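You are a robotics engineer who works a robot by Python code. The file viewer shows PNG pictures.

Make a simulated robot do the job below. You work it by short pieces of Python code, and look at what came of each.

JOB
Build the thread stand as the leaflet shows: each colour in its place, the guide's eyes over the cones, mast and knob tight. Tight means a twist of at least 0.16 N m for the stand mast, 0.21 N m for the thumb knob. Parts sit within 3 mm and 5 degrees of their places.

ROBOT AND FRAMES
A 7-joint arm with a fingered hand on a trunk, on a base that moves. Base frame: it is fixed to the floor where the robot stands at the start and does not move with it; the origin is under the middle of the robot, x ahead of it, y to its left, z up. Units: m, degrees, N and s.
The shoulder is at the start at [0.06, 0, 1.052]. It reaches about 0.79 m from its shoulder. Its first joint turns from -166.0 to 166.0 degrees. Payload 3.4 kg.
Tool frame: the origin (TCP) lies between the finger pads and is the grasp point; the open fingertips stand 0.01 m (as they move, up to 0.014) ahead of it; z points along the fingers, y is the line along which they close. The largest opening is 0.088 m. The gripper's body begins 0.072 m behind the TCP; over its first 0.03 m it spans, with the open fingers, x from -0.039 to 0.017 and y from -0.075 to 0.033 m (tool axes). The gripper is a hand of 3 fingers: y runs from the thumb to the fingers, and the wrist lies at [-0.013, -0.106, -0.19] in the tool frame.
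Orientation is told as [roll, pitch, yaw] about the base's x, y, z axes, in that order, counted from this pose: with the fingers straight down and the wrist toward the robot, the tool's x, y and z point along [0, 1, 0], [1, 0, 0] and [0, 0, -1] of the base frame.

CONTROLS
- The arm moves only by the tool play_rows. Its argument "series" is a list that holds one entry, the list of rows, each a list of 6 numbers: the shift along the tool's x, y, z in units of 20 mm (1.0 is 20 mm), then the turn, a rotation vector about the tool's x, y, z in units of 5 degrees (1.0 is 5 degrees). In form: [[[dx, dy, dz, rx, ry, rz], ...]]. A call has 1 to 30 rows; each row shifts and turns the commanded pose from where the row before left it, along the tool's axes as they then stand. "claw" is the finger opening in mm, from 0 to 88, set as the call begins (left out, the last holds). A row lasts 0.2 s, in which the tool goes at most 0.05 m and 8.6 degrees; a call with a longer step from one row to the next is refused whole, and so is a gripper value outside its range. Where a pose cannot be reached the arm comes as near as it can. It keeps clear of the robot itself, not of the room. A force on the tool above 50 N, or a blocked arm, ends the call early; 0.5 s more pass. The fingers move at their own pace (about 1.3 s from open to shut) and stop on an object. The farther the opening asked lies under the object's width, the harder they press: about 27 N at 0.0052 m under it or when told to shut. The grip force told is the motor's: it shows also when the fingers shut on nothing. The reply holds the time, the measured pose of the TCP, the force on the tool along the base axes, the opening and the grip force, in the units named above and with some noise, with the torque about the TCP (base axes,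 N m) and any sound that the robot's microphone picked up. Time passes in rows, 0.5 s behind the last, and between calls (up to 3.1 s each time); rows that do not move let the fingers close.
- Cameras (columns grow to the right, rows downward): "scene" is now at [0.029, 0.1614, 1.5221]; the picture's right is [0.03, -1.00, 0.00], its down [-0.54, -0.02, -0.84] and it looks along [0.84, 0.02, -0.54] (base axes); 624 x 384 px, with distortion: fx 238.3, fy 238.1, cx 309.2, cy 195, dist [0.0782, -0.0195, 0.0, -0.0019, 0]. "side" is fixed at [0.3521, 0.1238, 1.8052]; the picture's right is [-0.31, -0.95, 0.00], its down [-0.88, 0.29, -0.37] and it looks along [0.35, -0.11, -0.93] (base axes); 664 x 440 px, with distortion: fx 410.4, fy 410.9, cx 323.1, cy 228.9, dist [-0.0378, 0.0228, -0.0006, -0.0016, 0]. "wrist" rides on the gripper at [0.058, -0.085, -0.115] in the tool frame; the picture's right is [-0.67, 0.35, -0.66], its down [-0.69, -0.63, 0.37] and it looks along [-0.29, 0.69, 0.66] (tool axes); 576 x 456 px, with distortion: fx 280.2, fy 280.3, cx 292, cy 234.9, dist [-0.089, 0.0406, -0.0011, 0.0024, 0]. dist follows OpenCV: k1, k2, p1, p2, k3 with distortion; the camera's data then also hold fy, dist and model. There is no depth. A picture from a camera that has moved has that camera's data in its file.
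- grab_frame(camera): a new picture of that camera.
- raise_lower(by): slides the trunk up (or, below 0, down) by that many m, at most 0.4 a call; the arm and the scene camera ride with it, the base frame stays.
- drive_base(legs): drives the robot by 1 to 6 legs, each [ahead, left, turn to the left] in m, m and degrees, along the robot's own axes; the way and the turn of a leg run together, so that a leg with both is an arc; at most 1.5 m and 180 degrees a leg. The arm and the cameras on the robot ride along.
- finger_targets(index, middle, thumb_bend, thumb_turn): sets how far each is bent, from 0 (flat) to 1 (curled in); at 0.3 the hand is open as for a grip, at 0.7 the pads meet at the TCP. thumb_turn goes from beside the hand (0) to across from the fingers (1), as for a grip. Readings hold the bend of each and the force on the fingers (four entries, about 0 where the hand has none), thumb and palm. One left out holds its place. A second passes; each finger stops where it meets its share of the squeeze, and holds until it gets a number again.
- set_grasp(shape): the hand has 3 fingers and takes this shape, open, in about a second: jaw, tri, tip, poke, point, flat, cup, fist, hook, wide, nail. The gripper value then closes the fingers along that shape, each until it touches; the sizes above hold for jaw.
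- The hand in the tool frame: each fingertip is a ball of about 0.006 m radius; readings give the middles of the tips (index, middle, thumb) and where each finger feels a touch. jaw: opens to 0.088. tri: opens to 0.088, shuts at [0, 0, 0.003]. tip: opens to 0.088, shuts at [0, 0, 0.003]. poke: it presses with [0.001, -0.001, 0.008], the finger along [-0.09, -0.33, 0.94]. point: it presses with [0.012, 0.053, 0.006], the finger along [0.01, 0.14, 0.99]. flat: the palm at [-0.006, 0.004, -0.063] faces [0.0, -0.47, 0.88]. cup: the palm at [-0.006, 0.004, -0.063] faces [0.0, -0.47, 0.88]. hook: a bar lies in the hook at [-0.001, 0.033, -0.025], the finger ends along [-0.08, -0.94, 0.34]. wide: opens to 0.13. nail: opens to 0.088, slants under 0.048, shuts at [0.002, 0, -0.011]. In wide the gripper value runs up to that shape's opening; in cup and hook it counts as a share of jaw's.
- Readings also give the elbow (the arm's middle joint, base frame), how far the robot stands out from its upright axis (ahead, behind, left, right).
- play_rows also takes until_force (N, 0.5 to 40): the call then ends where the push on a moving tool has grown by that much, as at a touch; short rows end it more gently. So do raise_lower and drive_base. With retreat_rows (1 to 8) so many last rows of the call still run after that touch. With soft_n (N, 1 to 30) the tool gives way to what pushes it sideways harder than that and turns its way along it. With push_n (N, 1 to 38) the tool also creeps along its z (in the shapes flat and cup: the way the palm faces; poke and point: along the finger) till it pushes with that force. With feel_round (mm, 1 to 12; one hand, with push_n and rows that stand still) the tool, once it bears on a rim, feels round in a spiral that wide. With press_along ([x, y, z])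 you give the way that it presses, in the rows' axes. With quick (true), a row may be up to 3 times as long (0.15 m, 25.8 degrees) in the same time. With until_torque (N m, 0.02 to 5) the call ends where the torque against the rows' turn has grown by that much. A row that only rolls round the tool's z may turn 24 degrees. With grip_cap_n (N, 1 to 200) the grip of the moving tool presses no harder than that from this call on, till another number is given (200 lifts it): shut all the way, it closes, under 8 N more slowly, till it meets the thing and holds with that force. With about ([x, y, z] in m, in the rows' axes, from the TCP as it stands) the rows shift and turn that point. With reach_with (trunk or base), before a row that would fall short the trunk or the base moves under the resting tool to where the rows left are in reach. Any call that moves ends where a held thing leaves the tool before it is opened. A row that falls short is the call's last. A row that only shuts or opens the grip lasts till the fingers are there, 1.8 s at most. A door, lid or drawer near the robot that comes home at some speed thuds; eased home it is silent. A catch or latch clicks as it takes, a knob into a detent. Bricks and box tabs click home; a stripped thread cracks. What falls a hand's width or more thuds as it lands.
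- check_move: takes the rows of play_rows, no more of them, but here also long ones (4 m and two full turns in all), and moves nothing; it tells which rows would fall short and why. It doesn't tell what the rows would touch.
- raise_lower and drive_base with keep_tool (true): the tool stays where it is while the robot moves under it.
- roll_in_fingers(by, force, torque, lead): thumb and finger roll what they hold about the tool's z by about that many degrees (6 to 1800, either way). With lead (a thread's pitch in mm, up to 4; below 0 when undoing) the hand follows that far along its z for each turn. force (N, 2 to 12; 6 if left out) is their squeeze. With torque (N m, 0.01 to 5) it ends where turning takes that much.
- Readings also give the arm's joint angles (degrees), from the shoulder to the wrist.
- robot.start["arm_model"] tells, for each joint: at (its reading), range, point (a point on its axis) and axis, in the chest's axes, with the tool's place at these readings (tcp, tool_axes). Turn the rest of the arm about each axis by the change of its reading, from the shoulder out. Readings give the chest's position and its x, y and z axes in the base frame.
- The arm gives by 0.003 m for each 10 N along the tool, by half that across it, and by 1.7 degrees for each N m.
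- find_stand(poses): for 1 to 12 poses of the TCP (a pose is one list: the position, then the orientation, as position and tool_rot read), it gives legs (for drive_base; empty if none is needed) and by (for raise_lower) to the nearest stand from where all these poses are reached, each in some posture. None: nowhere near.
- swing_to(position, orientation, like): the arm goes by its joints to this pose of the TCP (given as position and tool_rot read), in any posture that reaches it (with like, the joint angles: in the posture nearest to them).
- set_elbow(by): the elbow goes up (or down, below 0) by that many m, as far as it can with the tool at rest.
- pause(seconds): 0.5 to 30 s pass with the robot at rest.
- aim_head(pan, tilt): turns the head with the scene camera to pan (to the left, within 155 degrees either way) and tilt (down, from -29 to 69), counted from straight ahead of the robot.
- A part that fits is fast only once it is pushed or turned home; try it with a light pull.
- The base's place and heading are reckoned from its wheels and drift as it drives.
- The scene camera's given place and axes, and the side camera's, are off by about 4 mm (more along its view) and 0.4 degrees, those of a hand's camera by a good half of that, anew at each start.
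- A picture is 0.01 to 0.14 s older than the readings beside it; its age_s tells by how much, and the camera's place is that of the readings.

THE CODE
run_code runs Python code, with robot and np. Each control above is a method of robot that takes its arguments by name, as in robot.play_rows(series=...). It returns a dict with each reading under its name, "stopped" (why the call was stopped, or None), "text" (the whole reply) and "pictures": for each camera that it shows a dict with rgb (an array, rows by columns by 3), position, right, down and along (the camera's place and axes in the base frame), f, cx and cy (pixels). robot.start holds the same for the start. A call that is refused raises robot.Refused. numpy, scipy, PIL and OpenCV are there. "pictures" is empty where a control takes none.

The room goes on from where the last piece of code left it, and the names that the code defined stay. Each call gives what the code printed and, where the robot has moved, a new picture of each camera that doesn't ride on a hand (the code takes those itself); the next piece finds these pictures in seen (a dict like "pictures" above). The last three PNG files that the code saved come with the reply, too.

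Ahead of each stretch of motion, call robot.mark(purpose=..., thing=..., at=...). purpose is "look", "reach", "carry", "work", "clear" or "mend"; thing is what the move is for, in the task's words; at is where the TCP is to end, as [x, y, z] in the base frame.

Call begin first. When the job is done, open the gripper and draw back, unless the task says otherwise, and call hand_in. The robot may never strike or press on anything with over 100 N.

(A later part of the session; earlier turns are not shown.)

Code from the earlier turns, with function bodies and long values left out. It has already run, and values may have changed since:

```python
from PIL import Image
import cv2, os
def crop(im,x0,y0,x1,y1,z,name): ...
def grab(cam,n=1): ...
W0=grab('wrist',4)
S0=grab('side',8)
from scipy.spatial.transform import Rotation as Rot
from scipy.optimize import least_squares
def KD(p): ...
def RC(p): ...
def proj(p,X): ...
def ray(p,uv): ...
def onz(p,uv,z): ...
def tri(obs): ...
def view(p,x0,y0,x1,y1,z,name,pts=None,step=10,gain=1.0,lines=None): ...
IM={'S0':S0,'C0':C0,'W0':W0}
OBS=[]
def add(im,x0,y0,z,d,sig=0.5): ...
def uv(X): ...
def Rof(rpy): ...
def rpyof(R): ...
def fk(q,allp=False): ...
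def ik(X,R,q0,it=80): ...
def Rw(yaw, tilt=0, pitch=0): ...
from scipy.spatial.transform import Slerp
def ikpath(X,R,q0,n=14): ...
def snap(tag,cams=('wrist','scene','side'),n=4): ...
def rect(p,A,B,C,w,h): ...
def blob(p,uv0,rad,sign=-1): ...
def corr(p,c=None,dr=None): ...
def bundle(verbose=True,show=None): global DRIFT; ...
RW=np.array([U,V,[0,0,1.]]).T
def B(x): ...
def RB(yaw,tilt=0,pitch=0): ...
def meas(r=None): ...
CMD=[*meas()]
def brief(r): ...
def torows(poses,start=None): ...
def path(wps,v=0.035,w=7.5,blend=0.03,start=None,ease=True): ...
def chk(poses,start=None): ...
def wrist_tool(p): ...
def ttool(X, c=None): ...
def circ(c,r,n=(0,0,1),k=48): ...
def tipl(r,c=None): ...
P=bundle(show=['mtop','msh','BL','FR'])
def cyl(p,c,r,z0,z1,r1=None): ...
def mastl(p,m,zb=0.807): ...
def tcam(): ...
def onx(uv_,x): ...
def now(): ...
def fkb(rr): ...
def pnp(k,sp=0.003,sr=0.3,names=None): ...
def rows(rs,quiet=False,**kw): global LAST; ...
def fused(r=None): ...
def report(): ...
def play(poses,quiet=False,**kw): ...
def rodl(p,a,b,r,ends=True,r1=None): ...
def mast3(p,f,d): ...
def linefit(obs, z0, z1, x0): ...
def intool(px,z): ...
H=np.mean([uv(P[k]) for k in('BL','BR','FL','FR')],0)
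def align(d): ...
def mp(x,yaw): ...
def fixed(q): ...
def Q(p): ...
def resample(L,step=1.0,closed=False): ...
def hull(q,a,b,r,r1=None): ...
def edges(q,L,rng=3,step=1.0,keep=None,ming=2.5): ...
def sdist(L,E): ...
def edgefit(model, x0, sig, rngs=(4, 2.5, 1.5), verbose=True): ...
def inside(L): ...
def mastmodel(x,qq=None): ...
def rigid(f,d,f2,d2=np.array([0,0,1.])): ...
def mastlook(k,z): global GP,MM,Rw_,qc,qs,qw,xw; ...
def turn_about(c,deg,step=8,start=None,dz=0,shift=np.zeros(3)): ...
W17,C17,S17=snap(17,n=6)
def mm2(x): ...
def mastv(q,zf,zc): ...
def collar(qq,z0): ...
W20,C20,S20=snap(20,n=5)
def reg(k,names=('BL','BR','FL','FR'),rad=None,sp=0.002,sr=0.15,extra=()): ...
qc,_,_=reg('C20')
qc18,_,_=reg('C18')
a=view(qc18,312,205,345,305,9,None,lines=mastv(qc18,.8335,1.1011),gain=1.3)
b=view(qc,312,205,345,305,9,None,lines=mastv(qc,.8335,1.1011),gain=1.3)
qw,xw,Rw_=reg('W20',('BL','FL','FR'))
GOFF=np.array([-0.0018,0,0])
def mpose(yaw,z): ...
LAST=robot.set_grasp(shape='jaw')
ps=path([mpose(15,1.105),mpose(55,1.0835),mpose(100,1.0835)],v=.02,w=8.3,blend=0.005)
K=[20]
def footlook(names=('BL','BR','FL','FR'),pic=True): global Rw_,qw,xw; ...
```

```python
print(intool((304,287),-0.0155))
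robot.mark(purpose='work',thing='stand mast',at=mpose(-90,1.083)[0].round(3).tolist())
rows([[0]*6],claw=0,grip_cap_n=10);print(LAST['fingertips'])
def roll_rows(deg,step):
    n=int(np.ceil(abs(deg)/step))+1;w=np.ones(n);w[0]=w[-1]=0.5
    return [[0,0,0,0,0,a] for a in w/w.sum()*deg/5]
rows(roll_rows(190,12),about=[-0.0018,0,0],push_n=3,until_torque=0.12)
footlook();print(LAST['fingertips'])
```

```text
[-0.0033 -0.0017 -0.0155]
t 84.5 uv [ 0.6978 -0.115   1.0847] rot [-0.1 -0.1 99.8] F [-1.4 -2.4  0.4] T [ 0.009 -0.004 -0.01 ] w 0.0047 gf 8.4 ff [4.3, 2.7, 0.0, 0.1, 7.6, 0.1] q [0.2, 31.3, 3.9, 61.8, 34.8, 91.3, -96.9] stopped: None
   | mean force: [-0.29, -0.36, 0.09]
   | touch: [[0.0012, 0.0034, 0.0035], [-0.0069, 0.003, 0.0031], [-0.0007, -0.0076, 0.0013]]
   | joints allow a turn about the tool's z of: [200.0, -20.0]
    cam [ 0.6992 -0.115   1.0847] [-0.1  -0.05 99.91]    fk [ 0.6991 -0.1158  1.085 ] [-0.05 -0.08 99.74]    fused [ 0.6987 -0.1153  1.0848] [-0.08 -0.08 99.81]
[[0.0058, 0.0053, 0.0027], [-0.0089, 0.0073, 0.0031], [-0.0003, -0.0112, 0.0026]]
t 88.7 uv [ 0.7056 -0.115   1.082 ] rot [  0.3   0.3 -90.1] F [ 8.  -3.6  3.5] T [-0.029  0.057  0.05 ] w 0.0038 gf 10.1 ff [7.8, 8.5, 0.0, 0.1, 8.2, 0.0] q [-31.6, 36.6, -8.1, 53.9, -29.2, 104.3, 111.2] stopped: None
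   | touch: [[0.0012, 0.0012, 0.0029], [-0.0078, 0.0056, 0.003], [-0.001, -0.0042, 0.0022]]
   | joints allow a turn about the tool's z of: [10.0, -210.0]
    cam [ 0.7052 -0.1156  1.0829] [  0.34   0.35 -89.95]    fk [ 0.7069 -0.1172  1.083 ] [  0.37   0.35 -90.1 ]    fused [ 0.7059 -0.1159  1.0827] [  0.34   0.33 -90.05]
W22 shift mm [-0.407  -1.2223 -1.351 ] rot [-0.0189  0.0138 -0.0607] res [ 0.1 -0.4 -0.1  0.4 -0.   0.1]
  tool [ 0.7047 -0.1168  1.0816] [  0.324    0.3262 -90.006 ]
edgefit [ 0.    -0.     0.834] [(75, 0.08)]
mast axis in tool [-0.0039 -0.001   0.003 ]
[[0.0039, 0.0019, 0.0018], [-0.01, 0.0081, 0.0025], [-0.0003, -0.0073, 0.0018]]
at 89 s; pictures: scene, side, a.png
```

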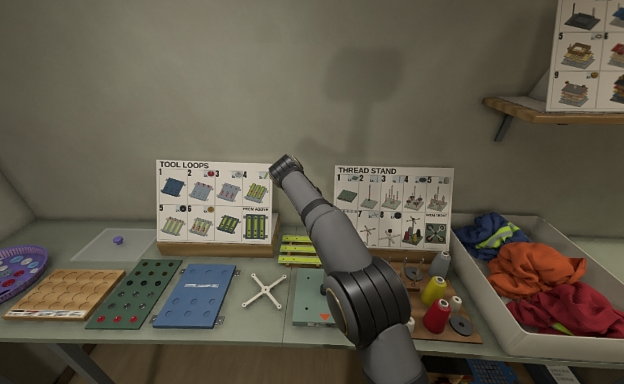

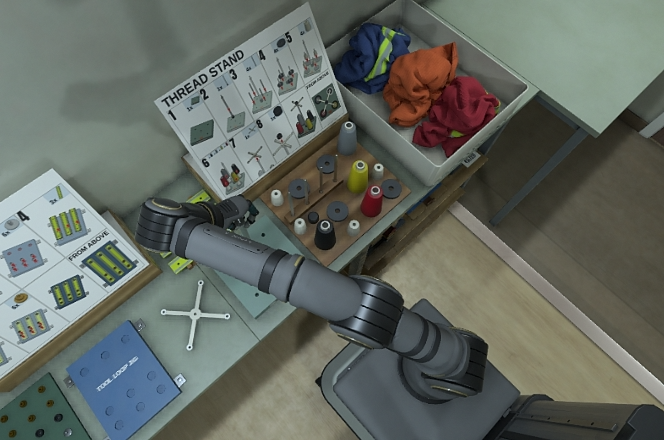

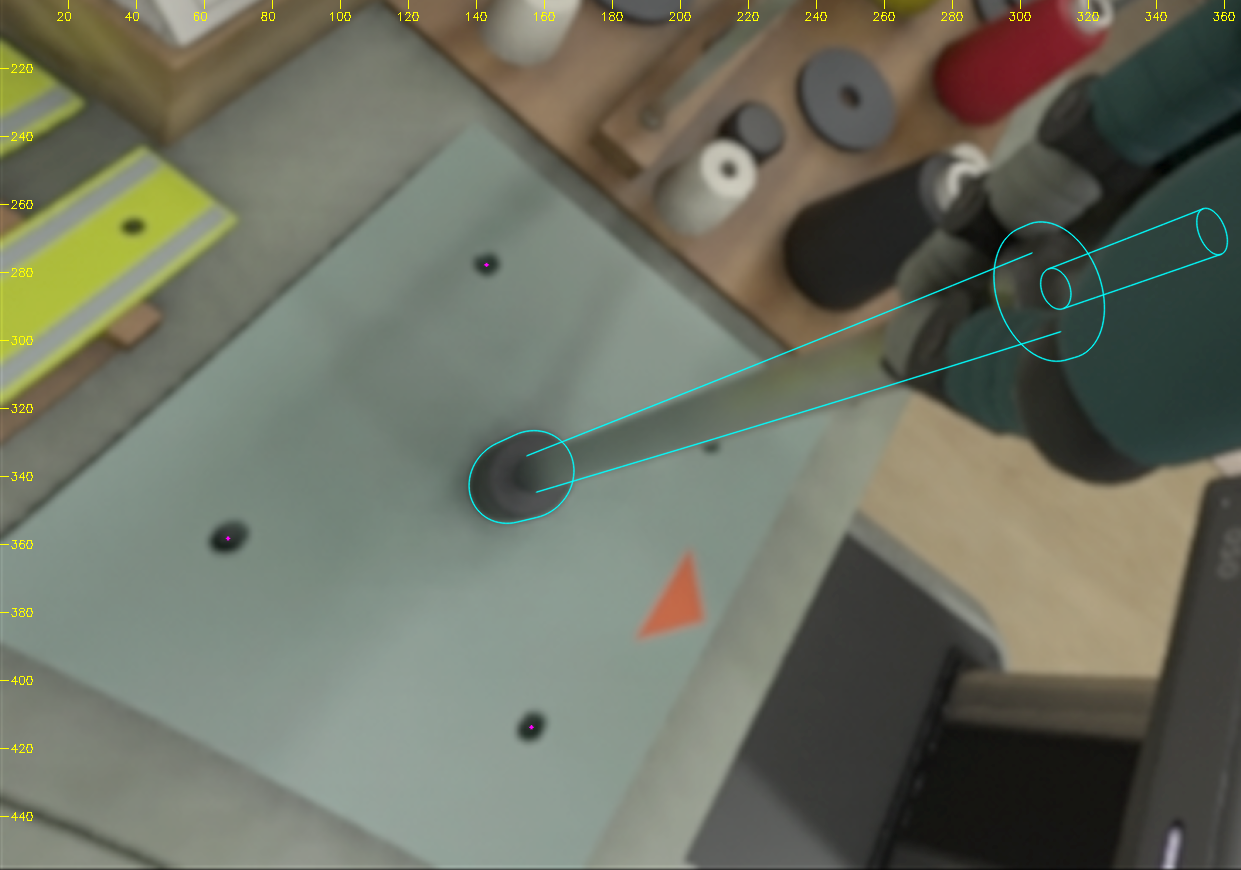

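```python
o=[];o2=[]
for k in (15,16,17,18,20,21,22):
    q=Q(IM['W%d'%k]);u=proj(q,B([H[0],H[1],.845 if k>15 else .855]))[0]
    u=np.round(u)
    c=view(q,u[0]-22,u[1]-20,u[0]+22,u[1]+20,5,None,step=100).astype(float)
    o.append(np.clip((c-30)*2.6,0,255).astype(np.uint8))
for k in ('C16','C17','C18','C20','S16','S18','S20'):
    q=Q(IM[k]);u=np.round(proj(Q(IM['C16' if k[0]=='C' else 'S16']),B([H[0],H[1],.845]))[0])
    c=view(q,u[0]-11,u[1]-10,u[0]+11,u[1]+10,10,None,step=100).astype(float)
    o2.append(np.clip((c-20)*2.0,0,255).astype(np.uint8))
Image.fromarray(np.vstack([np.hstack(o),np.hstack(o2)])).save('a.png')
for k in ('C16','C17','C18','C20'):
    qw,_,_=reg(k,('BL','FL') if k=='C17' else ('BL','FL','FR','BR'));edgefit(mm2,[0,0,.833],[.00005,.00005,.005],rngs=(2,1.5,1.2))
for k in ('W3','W4'):
    qq=fixed(pnp(k)[0])
    def m3(x):
        f=B(x);d=np.array([0,0,1.]);rod=hull(qq,f+.0218*d,f+.26*d,.006)
        return [(qq,hull(qq,f,f+.0218*d,.0137),inside(rod),1.0)]
    edgefit(m3,[.747,-.5113,.809],[.0002,.0002,.005])
```

```text
C16 shift mm [ 0.2858 -0.0036 -0.2704] rot [ 0.0062  0.0023 -0.0114] res [ 0.1 -0.1  0.1 -0.  -0.2 -0.2 -0.   0.4]
  tool [ 0.3346 -0.0667  1.4157] [ 47.5014  -8.6778 -18.6687]
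edgefit [ 0.     -0.      0.8335] [(26, 0.08)]
C17 shift mm [-0.1884 -0.0261  0.0721] rot [-0.0017 -0.0006  0.0205] res [-0.3 -0.3  0.3  0.2]
  tool [ 0.3335 -0.0665  1.4161] [ 47.4927  -8.7151 -18.6364]
edgefit [ 0.     -0.      0.8331] [(26, 0.07)]
C18 shift mm [ 0.0501  0.0566 -0.1666] rot [ 0.0022 -0.0024 -0.0078] res [ 0.4 -0.1 -0.   0.2 -0.2 -0.  -0.1 -0.1]
  tool [ 0.3337 -0.0669  1.4159] [ 47.5144  -8.7094 -18.6685]
edgefit [-0.     -0.      0.8334] [(26, 0.08)]
C20 shift mm [ 0.0301  0.1272 -0.0005] rot [ 0.0062 -0.0079 -0.0037] res [ 0.4  0.  -0.2  0.   0.   0.1 -0.2 -0.2]
  tool [ 0.3337 -0.0672  1.4161] [ 47.5367  -8.7063 -18.6676]
edgefit [0.     0.     0.8333] [(26, 0.06)]
W3 shift mm [ 0.1441 -0.0331 -0.3703] rot [ 0.0165  0.0212 -0.0239] res [ 0.4  0.1 -0.1  0.1  0.   0.4 -0.3 -0.2 -0.1 -0.3  0.1 -0.1 -0.  -0.1]
  tool [ 0.7464 -0.5048  1.135 ] [ -0.0572   0.0557 -19.6827]
edgefit [ 0.747  -0.5097  0.815 ] [(64, 0.17)]
W4 shift mm [-0.3162 -1.3316  0.5181] rot [-0.0736 -0.264   0.1084] res [ 0.6 -0.5 -0.6 -0.4 -0.1 -0.4  0.6  0.4  0.2  0.3 -0.4  0.3]
  tool [ 0.7442 -0.5116  1.0896] [  0.0056  -0.2867 -19.7686]
edgefit [ 0.747  -0.5097  0.8152] [(71, 0.14)]
at 89 s; pictures: a.png
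```

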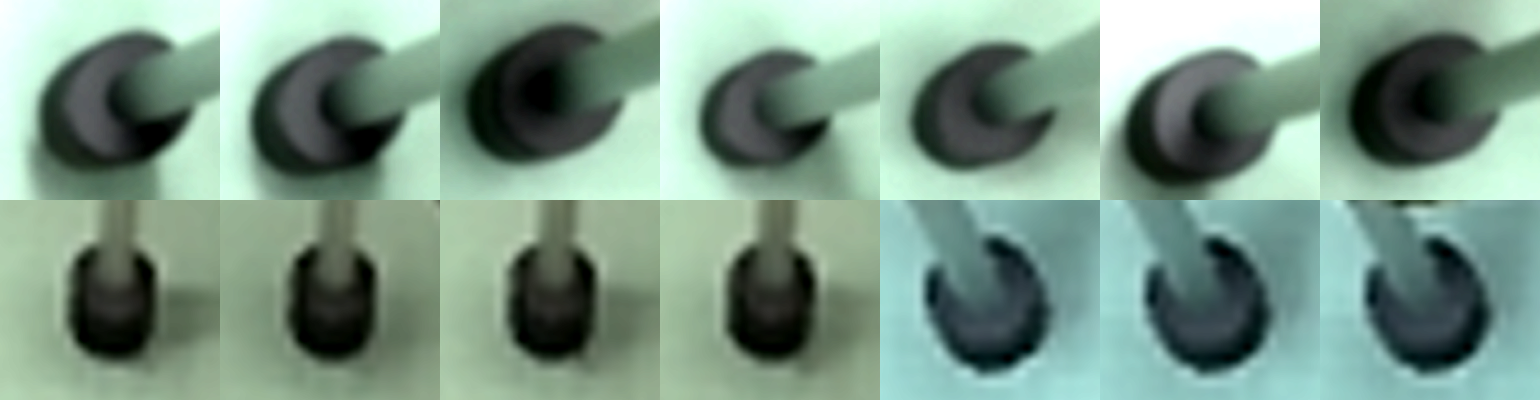

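```python
Ts=[]
for i in range(3):
    r=robot.pause(seconds=0.5);Ts.append(r['ft_torque'])
LAST=r;brief(r);print(Ts)
q=Q(W0)
def zon(q,top,px):
    return least_squares(lambda z:(proj(q,[top[0],top[1],z[0]])[0]-px),[top[2]-.02]).x[0]
for tp,bt in(((435,488),(424,540)),((1018,797),(988,828))):
    T_=onz(q,np.array(tp)/4.5,.827);print('plate bottom',zon(q,T_,np.array(bt)/4.5))
print('table edge',uv(tri([(Q(S0),(260,340)),(Q(W0),(54.5,133.5))])[0]))
view(W22,100,150,260,270,7,'a.png',gain=1.3)
view(W17,140,195,280,380,6,'b.png',gain=1.3)
```

```text
t 90.3 uv [ 0.7056 -0.1149  1.082 ] rot [  0.2   0.2 -89.9] F [ 7.8 -2.9  3.6] T [-0.007  0.058  0.03 ] w 0.004 gf 9.8 ff [5.4, 8.2, 0.1, 0.0, 8.9, 0.0] q [-31.6, 36.7, -8.1, 53.8, -29.2, 104.5, 111.0] stopped: None
   | mean force: [8.78, 0.4, 3.18]
   | touch: [[0.0014, 0.001, 0.0016], [-0.0081, 0.0057, 0.0031], [-0.0013, -0.0041, 0.0024]]
[[-0.03, 0.02, 0.05], [-0.03, -0.01, 0.03], [-0.03, 0.05, 0.03]]
plate bottom 0.8047878711797092
plate bottom 0.8047989962493017
table edge [0.5599 0.003  0.8026]
Traceback (most recent call last):
  File "code50", line 12, in <module>
    view(W22,100,150,260,270,7,'a.png',gain=1.3)
         ^^^
NameError: name 'W22' is not defined
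at 90 s; pictures: scene, side
```

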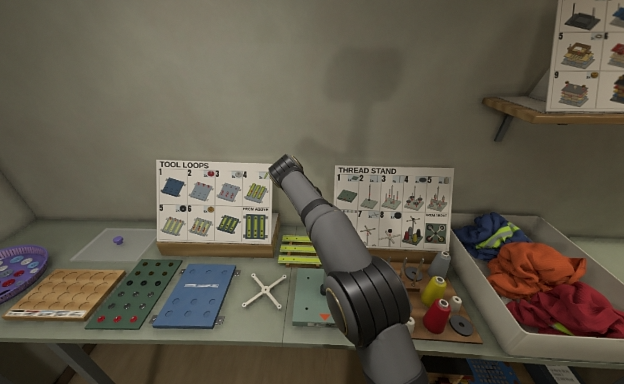

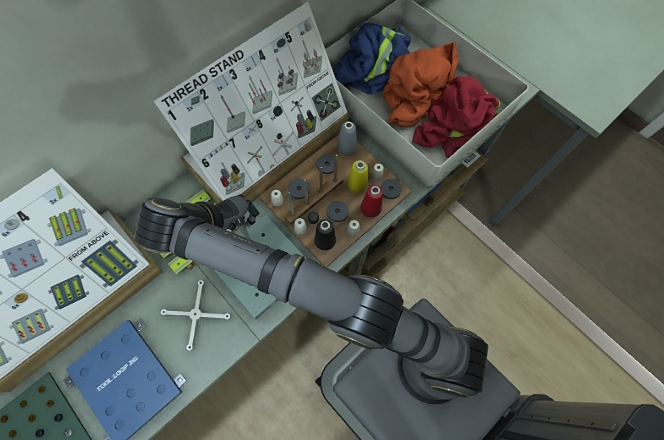

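```python
CMD[:]=fused()
# commanded pose lies about 1.3 mm back along the sideways force
CMD[0]=CMD[0]-np.array(LAST['mean force'])*np.array([.00015,.00015,.0003])
def mpose(yaw,z): R=RB(yaw);return (B([H[0]+.0003,H[1]-.0004,z])-R@GOFF,R)
robot.mark(purpose='reach',thing='stand mast',at=mpose(95,1.101)[0].round(3).tolist())
rs=torows([tuple(CMD),mpose(-88,1.086),mpose(-80,1.094),mpose(-72,1.101)])+[[0,0,0,0,0,-a/5] for a in(16,22,22,22,22,22,22,12,7)]
rows(rs,claw=36)
footlook();k=K[0];snap(k,('scene','side'),n=6)
qw0=qw;qc,_,_=reg('C%d'%k);qs,_,_=reg('S%d'%k)
for q in(qc,qs):
    qw=q;edgefit(mm2,[0,0,.833],[.00005,.00005,.005],rngs=(2,1.5,1.2))
qw=qw0;cz=collar((qw,qc,qs),1.100)
a=view(qw,225,235,345,355,6,None,lines=mastv(qw,.8335,cz[2])+tipl(LAST),gain=1.3);b=view(qw,225,235,345,355,6,None,gain=1.3)
Image.fromarray(np.hstack([a,b])).save('a.png');print(Rw_.T@(B(cz)-xw))
```

```text
t 94.5 uv [ 0.6997 -0.1137  1.1018] rot [ 0.3 -0.2 94.9] F [-0.5  0.  -0.4] T [ 0.009 -0.004  0.01 ] w 0.0364 gf 0.1 ff [0.0, 0.0, 0.0, 0.0, 0.0, 0.0] q [0.2, 29.8, 3.6, 61.1, 35.4, 90.6, -91.6] stopped: None
   | joints allow a turn about the tool's z of: [190.0, -20.0]
    cam [ 0.6989 -0.1141  1.1002] [ 0.41 -0.26 94.92]    fk [ 0.7005 -0.115   1.1015] [ 0.39 -0.2  94.79]    fused [ 0.6997 -0.1143  1.1011] [ 0.37 -0.22 94.87]
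W23 shift mm [ 0.7548  1.1736 -0.0665] rot [ 0.0491 -0.0487  0.2015] res [ 0.8 -1.3  0.7  0.6 -1.2  0.7]
  tool [ 0.6994 -0.1126  1.1002] [ 0.3565 -0.302  95.1209]
edgefit [ 0.0001 -0.0001  0.833 ] [(74, 0.14)]
mast axis in tool [-0.0011 -0.0032  0.003 ]
C23 shift mm [ 0.2282  0.0133 -0.2063] rot [ 0.0114  0.003  -0.0168] res [ 0.3 -0.1 -0.2  0.4 -0.1 -0.1  0.  -0.1]
  tool [ 0.3342 -0.067   1.4159] [ 47.5198  -8.6839 -18.6791]
S23 shift mm [-0.0447  0.0684  0.0605] rot [ 0.0021 -0.0069 -0.0175] res [-0.   0.1  0.2 -0.4  0.2  0.  -0.4  0.3]
  tool [ 0.3978 -0.0468  1.6539] [ 34.583   24.5308 -64.7285]
edgefit [-0.     -0.      0.8327] [(26, 0.11)]
edgefit [-0.     -0.      0.8333] [(31, 0.08)]
edgefit [ 0.7018 -0.1162  1.1003] [(67, 0.18), (18, 0.58), (30, 0.16)]
[-0.0021 -0.0038 -0.0001]
at 94 s; pictures: scene, side, a.png
```

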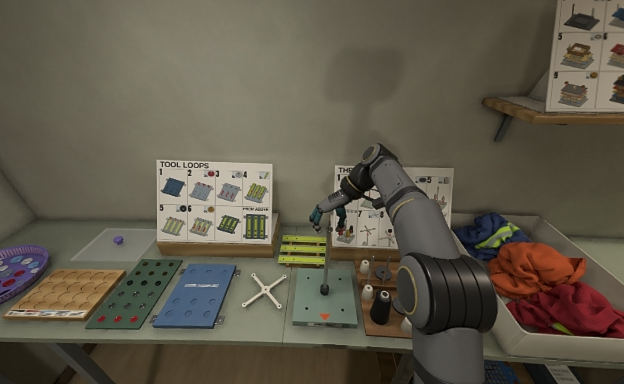

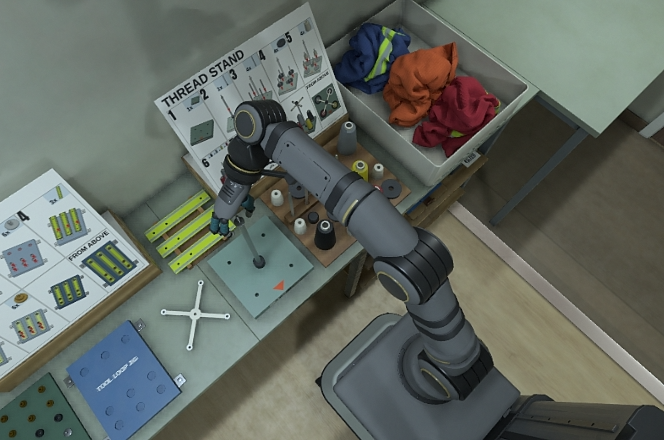

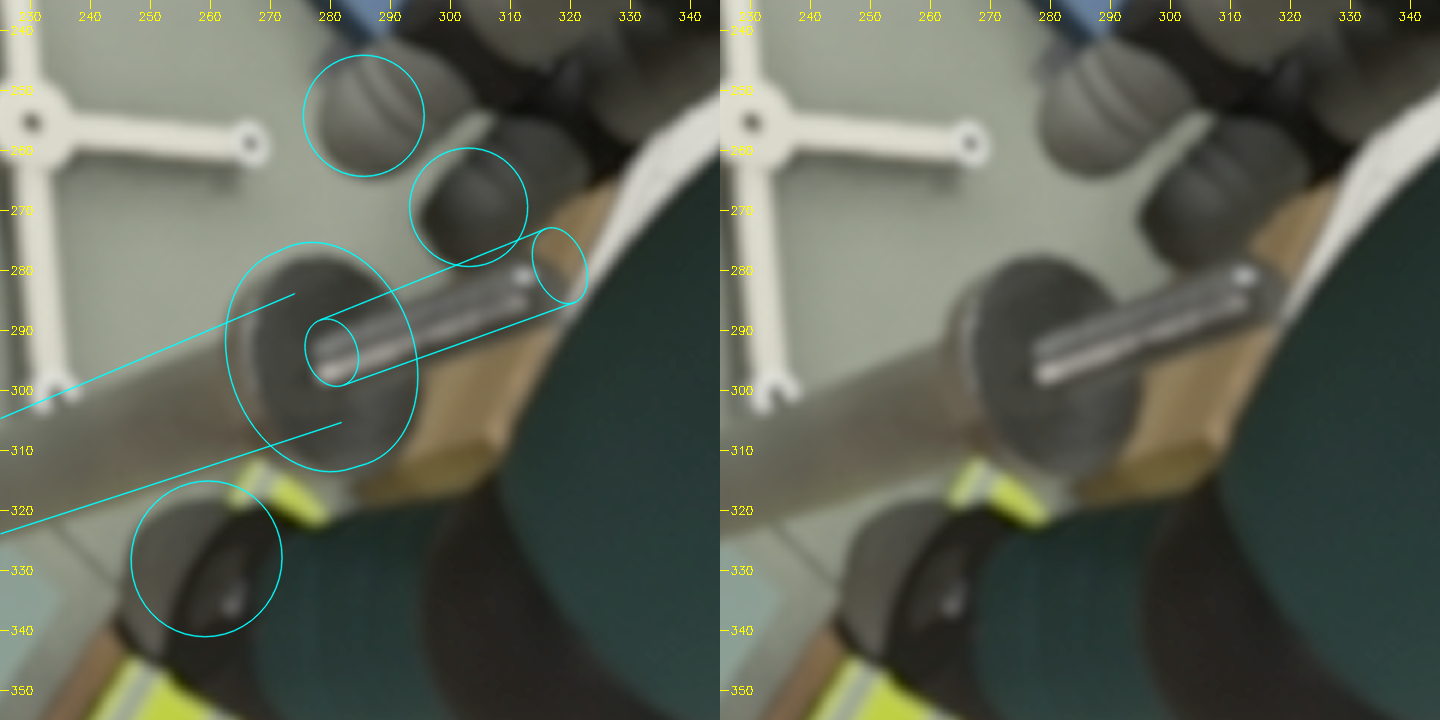

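```python
robot.mark(purpose='work',thing='stand mast',at=mpose(-90,1.100)[0].round(3).tolist())
rows([[0,-0.135,0,0,0,0]],claw=26,quiet=True)
t0=LAST['clock']
rows([[0]*6]+roll_rows(187,15),about=[-0.0018,0,0],claw=0,grip_cap_n=10,until_torque=0.11)
print(LAST['clock']-t0,LAST['fingertips'])
footlook();
```

```text
t 99.2 uv [ 0.7024 -0.1156  1.0997] rot [ -0.2  -0.1 -91.8] F [-0.6  1.   0.2] T [-0.021 -0.023  0.   ] w 0.0148 gf 7.8 ff [3.4, 4.3, 0.0, 0.0, 7.7, 0.0] q [-30.8, 38.7, -7.7, 47.5, -29.6, 109.3, 109.8] stopped: None
   | touch: [[0.0029, 0.0104, 0.0023], [-0.0081, 0.0084, 0.0031], [0.003, -0.0079, 0.0015]]
   | joints allow a turn about the tool's z of: [0.0, -210.0]
    cam [ 0.7034 -0.1159  1.0995] [ -0.09  -0.1  -91.85]    fk [ 0.7035 -0.1152  1.1005] [ -0.16   0.08 -91.75]    fused [ 0.7031 -0.1156  1.0999] [ -0.15  -0.04 -91.81]
4.0 [[0.0048, 0.0135, 0.0035], [-0.0105, 0.0115, 0.0028], [0.004, -0.0112, 0.0021]]
W24 shift mm [-0.7863 -0.6604 -0.9195] rot [0.0035 0.049  0.1031] res [-0.2 -0.  -0.2  0.4  0.4 -0.3]
  tool [ 0.7027 -0.1167  1.0987] [ -0.1422  -0.1009 -91.7517]
edgefit [ 0.    -0.     0.833] [(74, 0.07)]
mast axis in tool [-0.0019 -0.0009  0.003 ]
at 99 s; pictures: scene, side, a.png
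```

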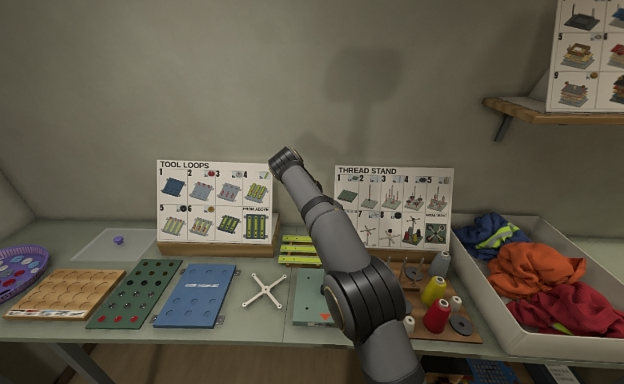

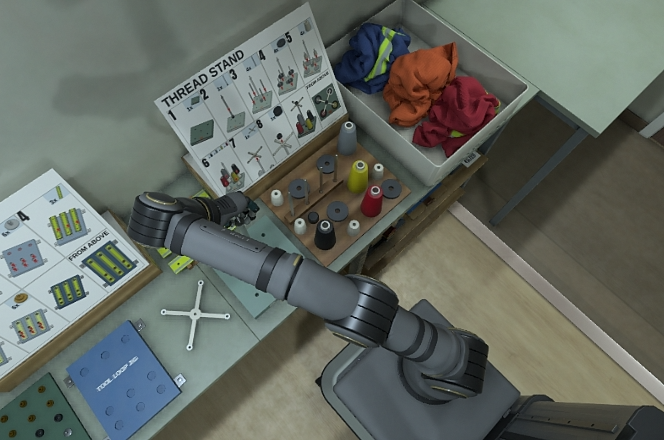

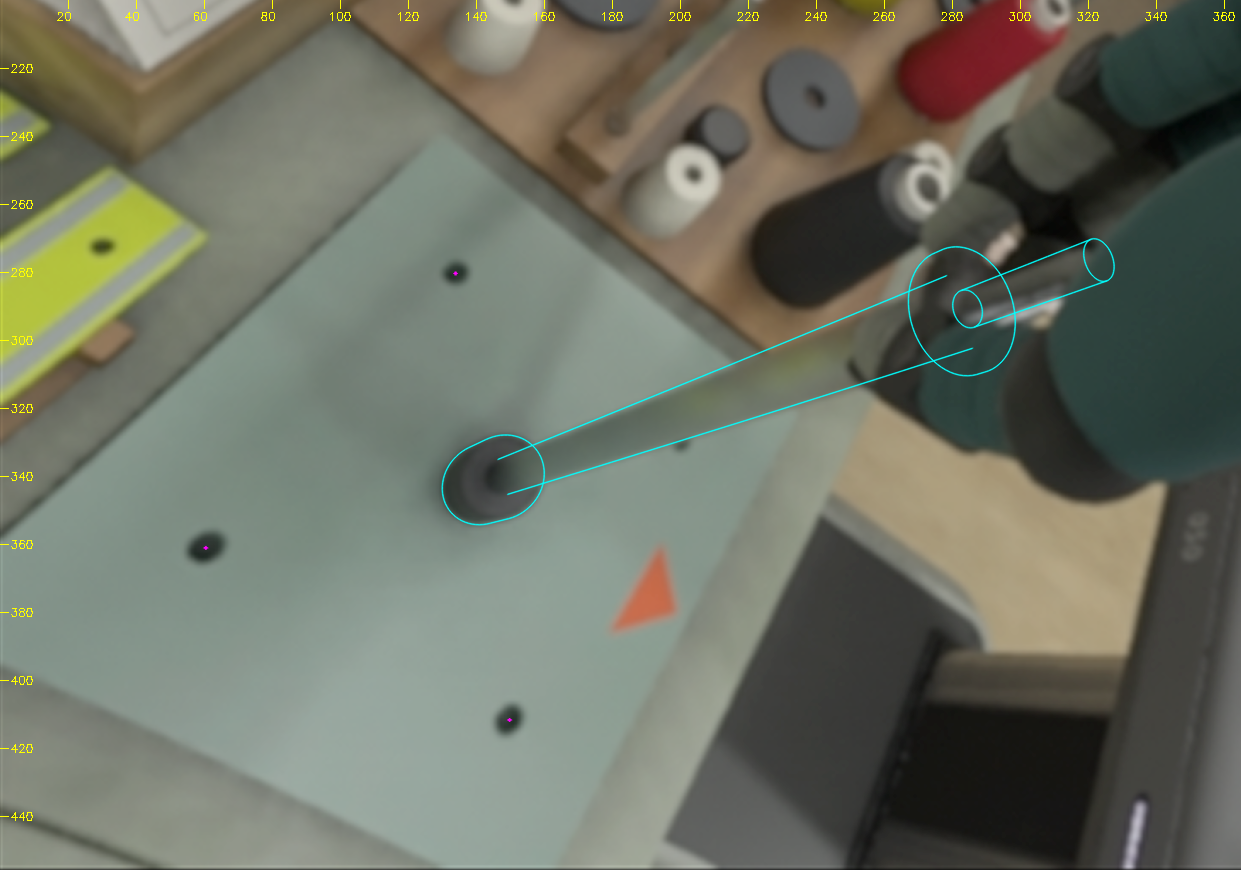

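```python
def stroke(z,tq=0.11):
    # open, wind back, close, turn
    x,R=CMD;yaw=rpyof(RW.T@R)[2]
    c=x+R@GOFF;e=B([H[0]+.0003,H[1]-.0002,z])-c;e[:2]*=0.5
    R2=Rot.from_euler('z',7.5,degrees=True).as_matrix()@R
    R2=Slerp([0,1],Rot.from_matrix([R2,RB(yaw+7.5)]))(0.5).as_matrix()
    back=95-(yaw+7.5);n=int(np.ceil((back-8)/22));rs=[[0]*6,list(np.r_[R.T@e/0.02,np.degrees(Rot.from_matrix(R.T@R2).as_rotvec())/5])]+[[0,0,0,0,0,-(back-8)/n/5]]*n+[[0,0,0,0,0,-8/5]]
    rows(rs,claw=29,about=GOFF.tolist(),quiet=True)
    print('back',uv(CMD[0]+CMD[1]@GOFF),LAST['ft_force'],LAST['stopped'])
    r=rows([[0]*6]+roll_rows(184,16),about=GOFF.tolist(),claw=0,grip_cap_n=10,until_torque=tq,quiet=True)
    print('fwd ',uv(CMD[0]+CMD[1]@GOFF),rpyof(RW.T@CMD[1]).round(1),r['ft_force'],r['ft_torque'],r['gripper_width'],r['finger forces'],r['stopped'])
    return r
ZM=1.0995
for i in range(3):
    ZM-=0.0007
    r=stroke(ZM)
    if r['stopped'] or np.linalg.norm(r['ft_force'])>6 or not 0.011<r['gripper_width']<0.021: break
brief(LAST);footlook();
```

```text
back [ 0.7026 -0.1185  1.0981] [0.4, 1.2, 0.9] None
fwd  [ 0.7035 -0.1171  1.0983] [  0.2  -0.  -89.2] [2.5, 2.5, 0.0] [0.05, -0.05, -0.01] 0.0103 [4.1, 4.4, 0.0, 0.0, 6.6, 0.0] None
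t 107.2 uv [ 0.7045 -0.1175  1.0982] rot [  0.2  -0.1 -89.2] F [3.3 1.3 0. ] T [ 0.025 -0.066 -0.01 ] w 0.0103 gf 9.7 ff [4.1, 4.4, 0.0, 0.0, 6.6, 0.0] q [-30.1, 36.7, -5.8, 50.7, -31.3, 106.8, 109.0] stopped: None
   | touch: [[0.0032, 0.0064, 0.0029], [-0.0076, 0.0091, 0.0034], [-0.0002, -0.0084, 0.0022]]
   | joints allow a turn about the tool's z of: [10.0, -210.0]
W25 shift mm [-0.2679 -0.7099 -1.0665] rot [ 0.0024  0.0246 -0.0085] res [-0.3 -0.4  0.   0.7  0.3 -0.1]
  tool [ 0.7049 -0.1176  1.0971] [  0.1271  -0.025  -89.053 ]
edgefit [ 0.     -0.      0.8318] [(72, 0.07)]
mast axis in tool [-0.0041 -0.002   0.003 ]
at 107 s; pictures: scene, side, a.png
```

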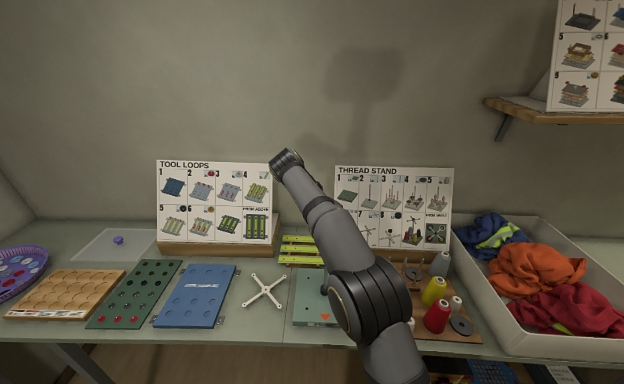

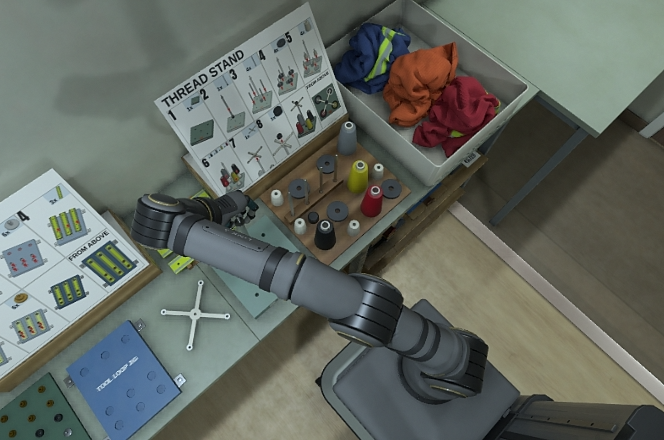

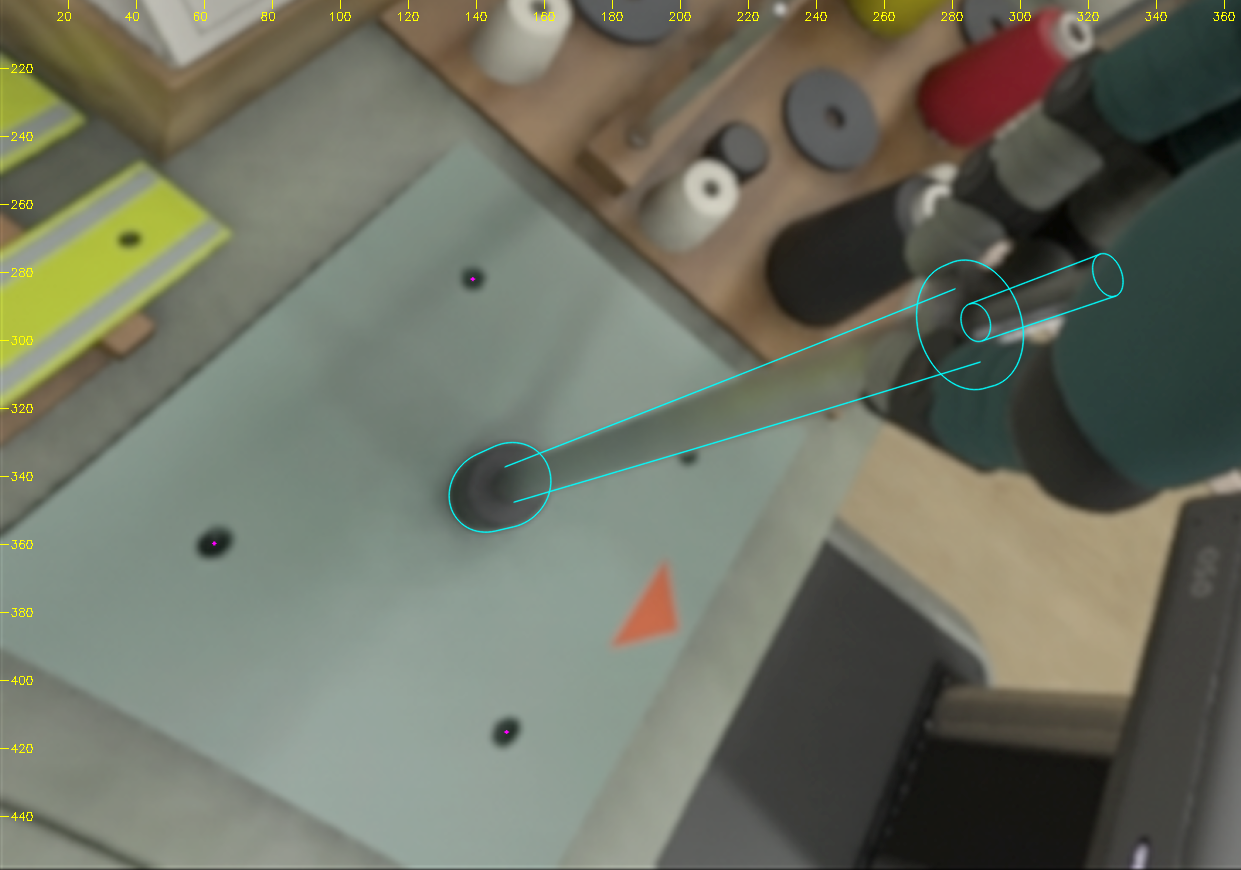

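```python
def stroke(z,tq=0.11,gain=0.85,deg=184):
    x,R=CMD;yaw=rpyof(RW.T@R)[2]
    c=x+R@GOFF;e=B([H[0]+.0005,H[1]-.0002,z])-c;e[:2]*=gain
    R2=Rot.from_euler('z',7.5,degrees=True).as_matrix()@R
    R2=Slerp([0,1],Rot.from_matrix([R2,RB(yaw+7.5)]))(0.5).as_matrix()
    back=95-(yaw+7.5);n=int(np.ceil((back-8)/22));rs=[[0]*6,list(np.r_[R.T@e/0.02,np.degrees(Rot.from_matrix(R.T@R2).as_rotvec())/5])]+[[0,0,0,0,0,-(back-8)/n/5]]*n+[[0,0,0,0,0,-8/5]]
    rows(rs,claw=29,about=GOFF.tolist(),quiet=True)
    print('back',uv(CMD[0]+CMD[1]@GOFF),LAST['ft_force'],LAST['stopped'])
    r=rows([[0]*6]+roll_rows(deg,16),about=GOFF.tolist(),claw=0,grip_cap_n=10,until_torque=tq,quiet=True)
    print('fwd ',uv(CMD[0]+CMD[1]@GOFF),rpyof(RW.T@CMD[1]).round(1),r['ft_force'],r['ft_torque'],r['gripper_width'],r['finger forces'],r['stopped'])
    return r
ZM=1.0988
for i in range(2):
    ZM-=0.0009
    r=stroke(ZM)
    if r['stopped'] or np.linalg.norm(r['ft_force'])>6 or not 0.009<r['gripper_width']<0.021: break
brief(LAST);footlook();
```

```text
back [ 0.7005 -0.1158  1.0984] [0.0, 0.5, 1.1] None
fwd  [ 0.7023 -0.1159  1.0959] [ -0.1  -0.1 -89.1] [3.5, 1.9, -2.4] [0.04, -0.02, 0.02] 0.0124 [7.8, 5.4, 0.0, 0.0, 6.6, 0.0] None
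back [ 0.6998 -0.1162  1.0992] [0.1, 0.2, 0.5] None
fwd  [ 0.7021 -0.1165  1.0997] [  0.3   0.  -88.9] [6.4, 1.8, 0.8] [0.0, -0.01, 0.0] 0.0135 [7.1, 4.9, 0.0, 0.0, 8.4, 0.0] None
t 123.2 uv [ 0.7032 -0.1151  1.0996] rot [  0.4   0.  -88.9] F [ 6.6 -1.   0.8] T [-0.004 -0.009  0.   ] w 0.0135 gf 10.3 ff [7.1, 4.9, 0.0, 0.0, 8.4, 0.0] q [-30.9, 35.9, -6.5, 51.9, -31.0, 106.3, 109.1] stopped: None
   | touch: [[0.0028, 0.0068, 0.003], [-0.0079, 0.0086, 0.0029], [0.0001, -0.0094, 0.0013]]
   | joints allow a turn about the tool's z of: [10.0, -210.0]
W26 shift mm [-0.3385 -0.9574 -0.8878] rot [0.0018 0.0374 0.022 ] res [-0.3 -0.5 -0.1  0.7  0.5 -0.1]
  tool [ 0.7037 -0.1181  1.0983] [  0.3281   0.0343 -88.8201]
edgefit [ 0.0001 -0.      0.831 ] [(72, 0.08)]
mast axis in tool [-0.0029 -0.0024  0.003 ]
at 123 s; pictures: scene, side, a.png
```

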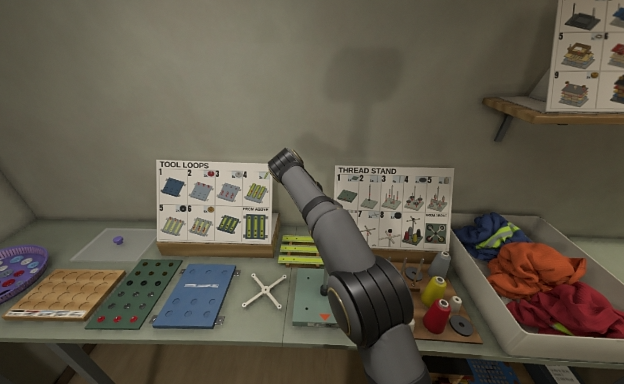

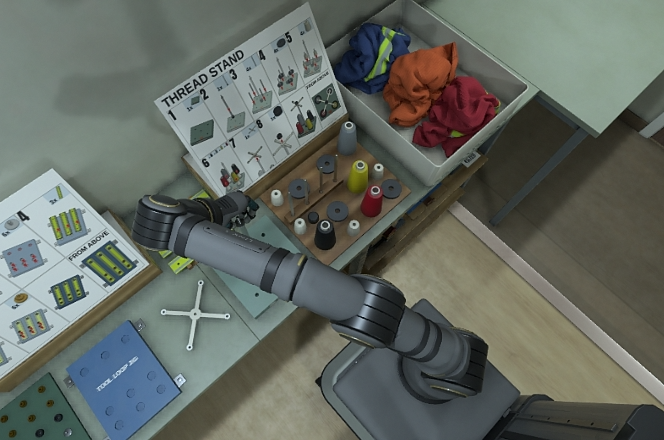

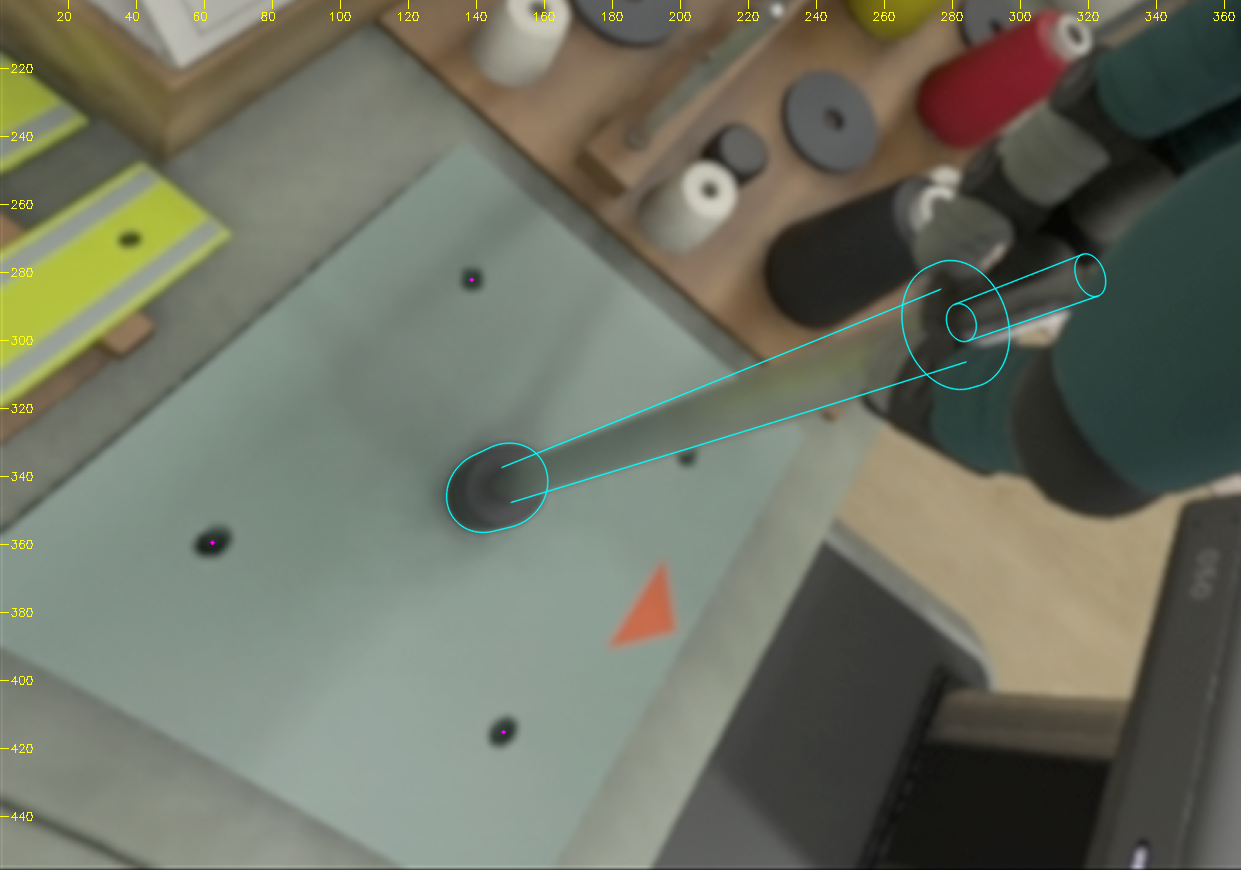

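```python
GOFF=np.array([-0.001,0,0])
ZM=1.0980
for i in range(3):
    ZM-=0.0007
    r=stroke(ZM)
    if r['stopped'] or np.linalg.norm(r['ft_force'])>9 or not 0.009<r['gripper_width']<0.021: break
brief(LAST);footlook();
```

```text
back [ 0.6988 -0.1161  1.0977] [-0.1, -0.1, 0.0] None
fwd  [ 0.7016 -0.1152  1.0941] [ -0.3   0.2 -88.9] [4.5, 1.2, -2.0] [0.08, 0.02, 0.03] 0.0088 [6.8, 6.8, 0.1, 0.0, 6.5, 0.0] None
t 131.4 uv [ 0.7018 -0.1145  1.0939] rot [ -0.4   0.2 -88.9] F [ 4.6 -0.8 -2. ] T [ 0.081 -0.015  0.03 ] w 0.0088 gf 9.5 ff [6.8, 6.8, 0.1, 0.0, 6.5, 0.0] q [-30.0, 35.8, -4.8, 52.7, -31.4, 106.2, 109.7] stopped: None
   | touch: [[0.0039, 0.0072, -0.0007], [-0.0086, 0.0095, 0.0], [-0.0014, -0.0079, 0.0]]
   | joints allow a turn about the tool's z of: [10.0, -210.0]
W27 shift mm [-0.0359 -1.0607 -1.2594] rot [0.0183 0.0393 0.1088] res [-0.2 -0.5 -0.5  0.7  0.7 -0.1]
  tool [ 0.702  -0.1166  1.0927] [ -0.3542   0.232  -88.7158]
edgefit [-0.      0.      0.8311] [(74, 0.08)]
mast axis in tool [-0.0012 -0.0009  0.003 ]
at 131 s; pictures: scene, side, a.png
```

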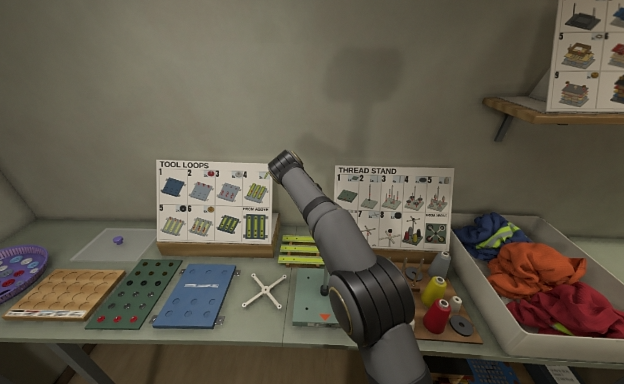

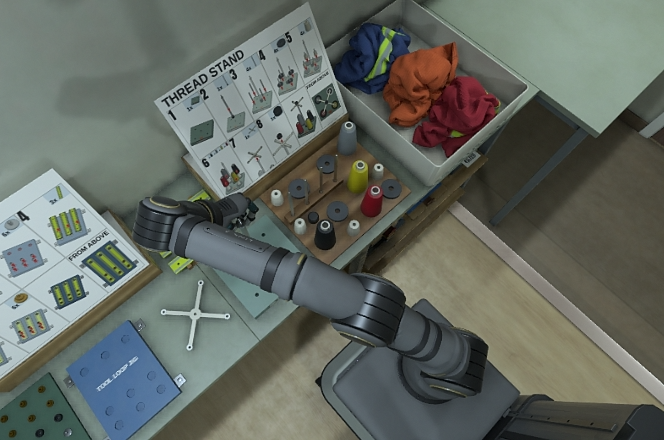

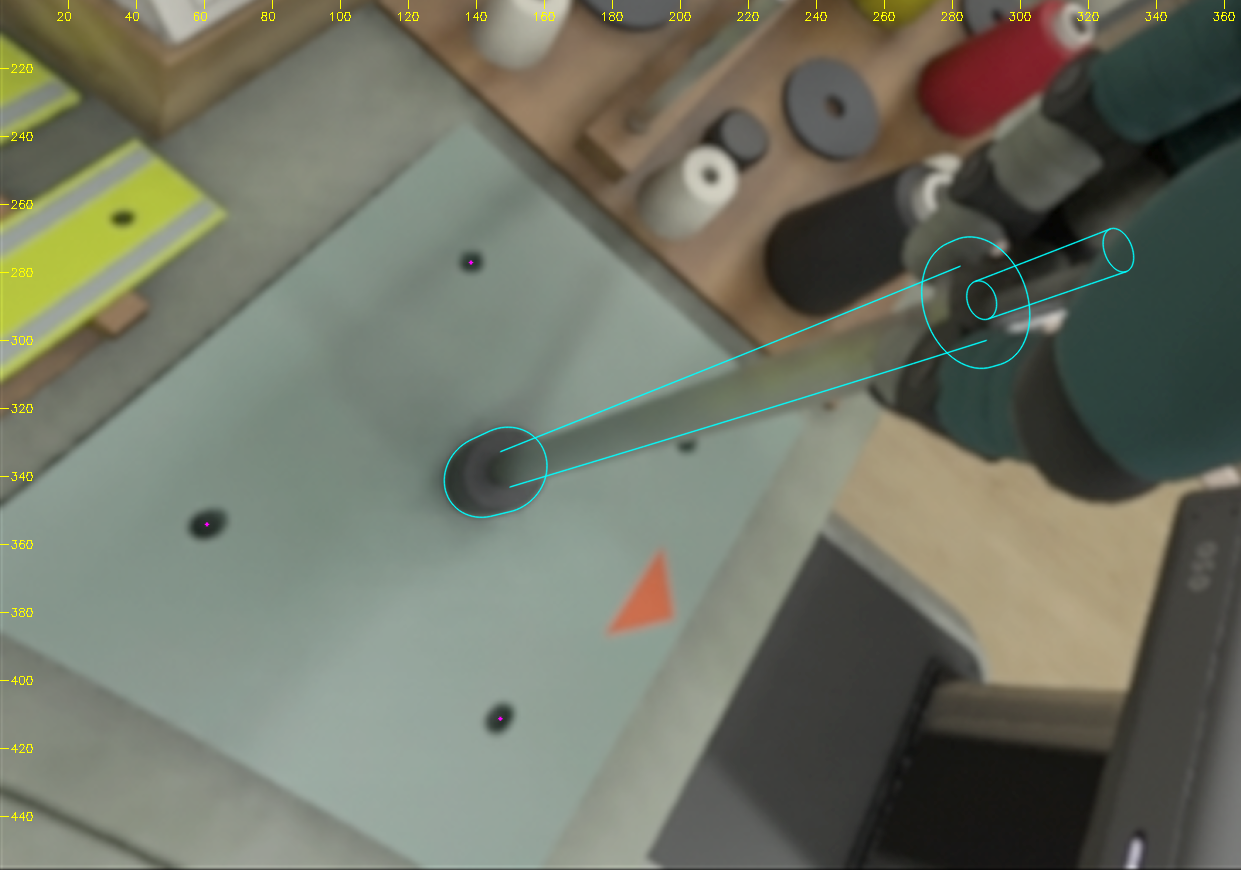

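```python
BACK=np.array([.6988,-.1161,1.0977])
def stroke(z,tq=0.11,deg=184):
    global BACK
    x,R=CMD;yaw=rpyof(RW.T@R)[2]
    e=B((np.array([H[0]-.0002,H[1]-.0002,z])-BACK)*[.5,.5,.7])
    back=95-(yaw+7.5);n=int(np.ceil((back-8)/22));rs=[[0]*6,list(np.r_[R.T@e/0.02,0,0,-1.5])]+[[0,0,0,0,0,-(back-8)/n/5]]*n+[[0,0,0,0,0,-8/5]]
    rows(rs,claw=29,about=GOFF.tolist(),quiet=True)
    BACK=uv(CMD[0]+CMD[1]@GOFF)
    print('back',BACK,rpyof(RW.T@CMD[1]).round(1),LAST['stopped'])
    K[0]+=1;snap(K[0],('scene',),n=6);global qw
    import io,contextlib
    with contextlib.redirect_stdout(io.StringIO()):
        qw,_,_=reg('C%d'%K[0]);zz=edgefit(mm2,[0,0,.831],[.00005,.00005,.005],rngs=(2,1.5,1.2))[0][2]
    print('   foot z',round(zz,4))
    r=rows([[0]*6]+roll_rows(deg,16),about=GOFF.tolist(),claw=0,grip_cap_n=10,until_torque=tq,quiet=True)
    print('fwd ',uv(CMD[0]+CMD[1]@GOFF),rpyof(RW.T@CMD[1]).round(1),r['ft_force'],r['ft_torque'],r['gripper_width'],r['finger forces'],r['stopped'])
    return r
ZM=1.0985
for i in range(3):
    ZM-=0.0006
    r=stroke(ZM)
    if r['stopped'] or np.linalg.norm(r['ft_force'])>9 or not 0.006<r['gripper_width']<0.021: break
brief(LAST);footlook();
```

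```text
back [ 0.6999 -0.1163  1.0971] [ 0.  -0.2 95. ] None
   foot z 0.8304
fwd  [ 0.7027 -0.1164  1.0962] [ -0.    0.1 -89.1] [6.1, 0.8, -1.0] [0.0, -0.03, 0.05] 0.0131 [9.2, 3.9, 0.0, 0.1, 8.2, 0.0] None
back [ 0.6987 -0.1161  1.0962] [ 0.3 -0.  94.7] None
   foot z 0.8301
fwd  [ 0.7031 -0.1156  1.0973] [  0.2   0.1 -88.8] [6.9, 0.9, 0.2] [0.0, 0.0, 0.05] 0.0136 [7.7, 4.9, 0.0, 0.0, 7.6, 0.1] None
back [ 0.7019 -0.116   1.0978] [ 0.4 -0.1 94.7] None
   foot z 0.8298
fwd  [ 0.7045 -0.1168  1.0988] [  0.2  -0.1 -89. ] [8.1, 1.4, 1.0] [0.01, -0.04, 0.12] 0.0128 [5.1, 7.7, 0.1, 0.0, 8.2, 0.1] None
t 157.8 uv [ 0.7045 -0.1164  1.0986] rot [  0.2  -0.1 -89. ] F [ 8. -2.  1.] T [-0.007 -0.041  0.12 ] w 0.0128 gf 10.2 ff [5.1, 7.7, 0.1, 0.0, 8.2, 0.1] q [-29.2, 36.6, -3.7, 50.8, -32.6, 107.1, 109.6] stopped: None
   | touch: [[0.0021, 0.0078, 0.002], [-0.0063, 0.0095, 0.0035], [0.0006, -0.0079, 0.0025]]
   | joints allow a turn about the tool's z of: [10.0, -210.0]
W31 shift mm [-0.683  -0.3982 -1.0145] rot [0.0133 0.0473 0.085 ] res [-0.5 -0.1  0.   0.6  0.5 -0.5]
  tool [ 0.705  -0.1171  1.0976] [  0.0784  -0.1228 -88.867 ]
edgefit [ 0.0001 -0.      0.8296] [(72, 0.08)]
mast axis in tool [-0.0043 -0.0014  0.003 ]
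at 158 s; pictures: scene, side, a.png
```

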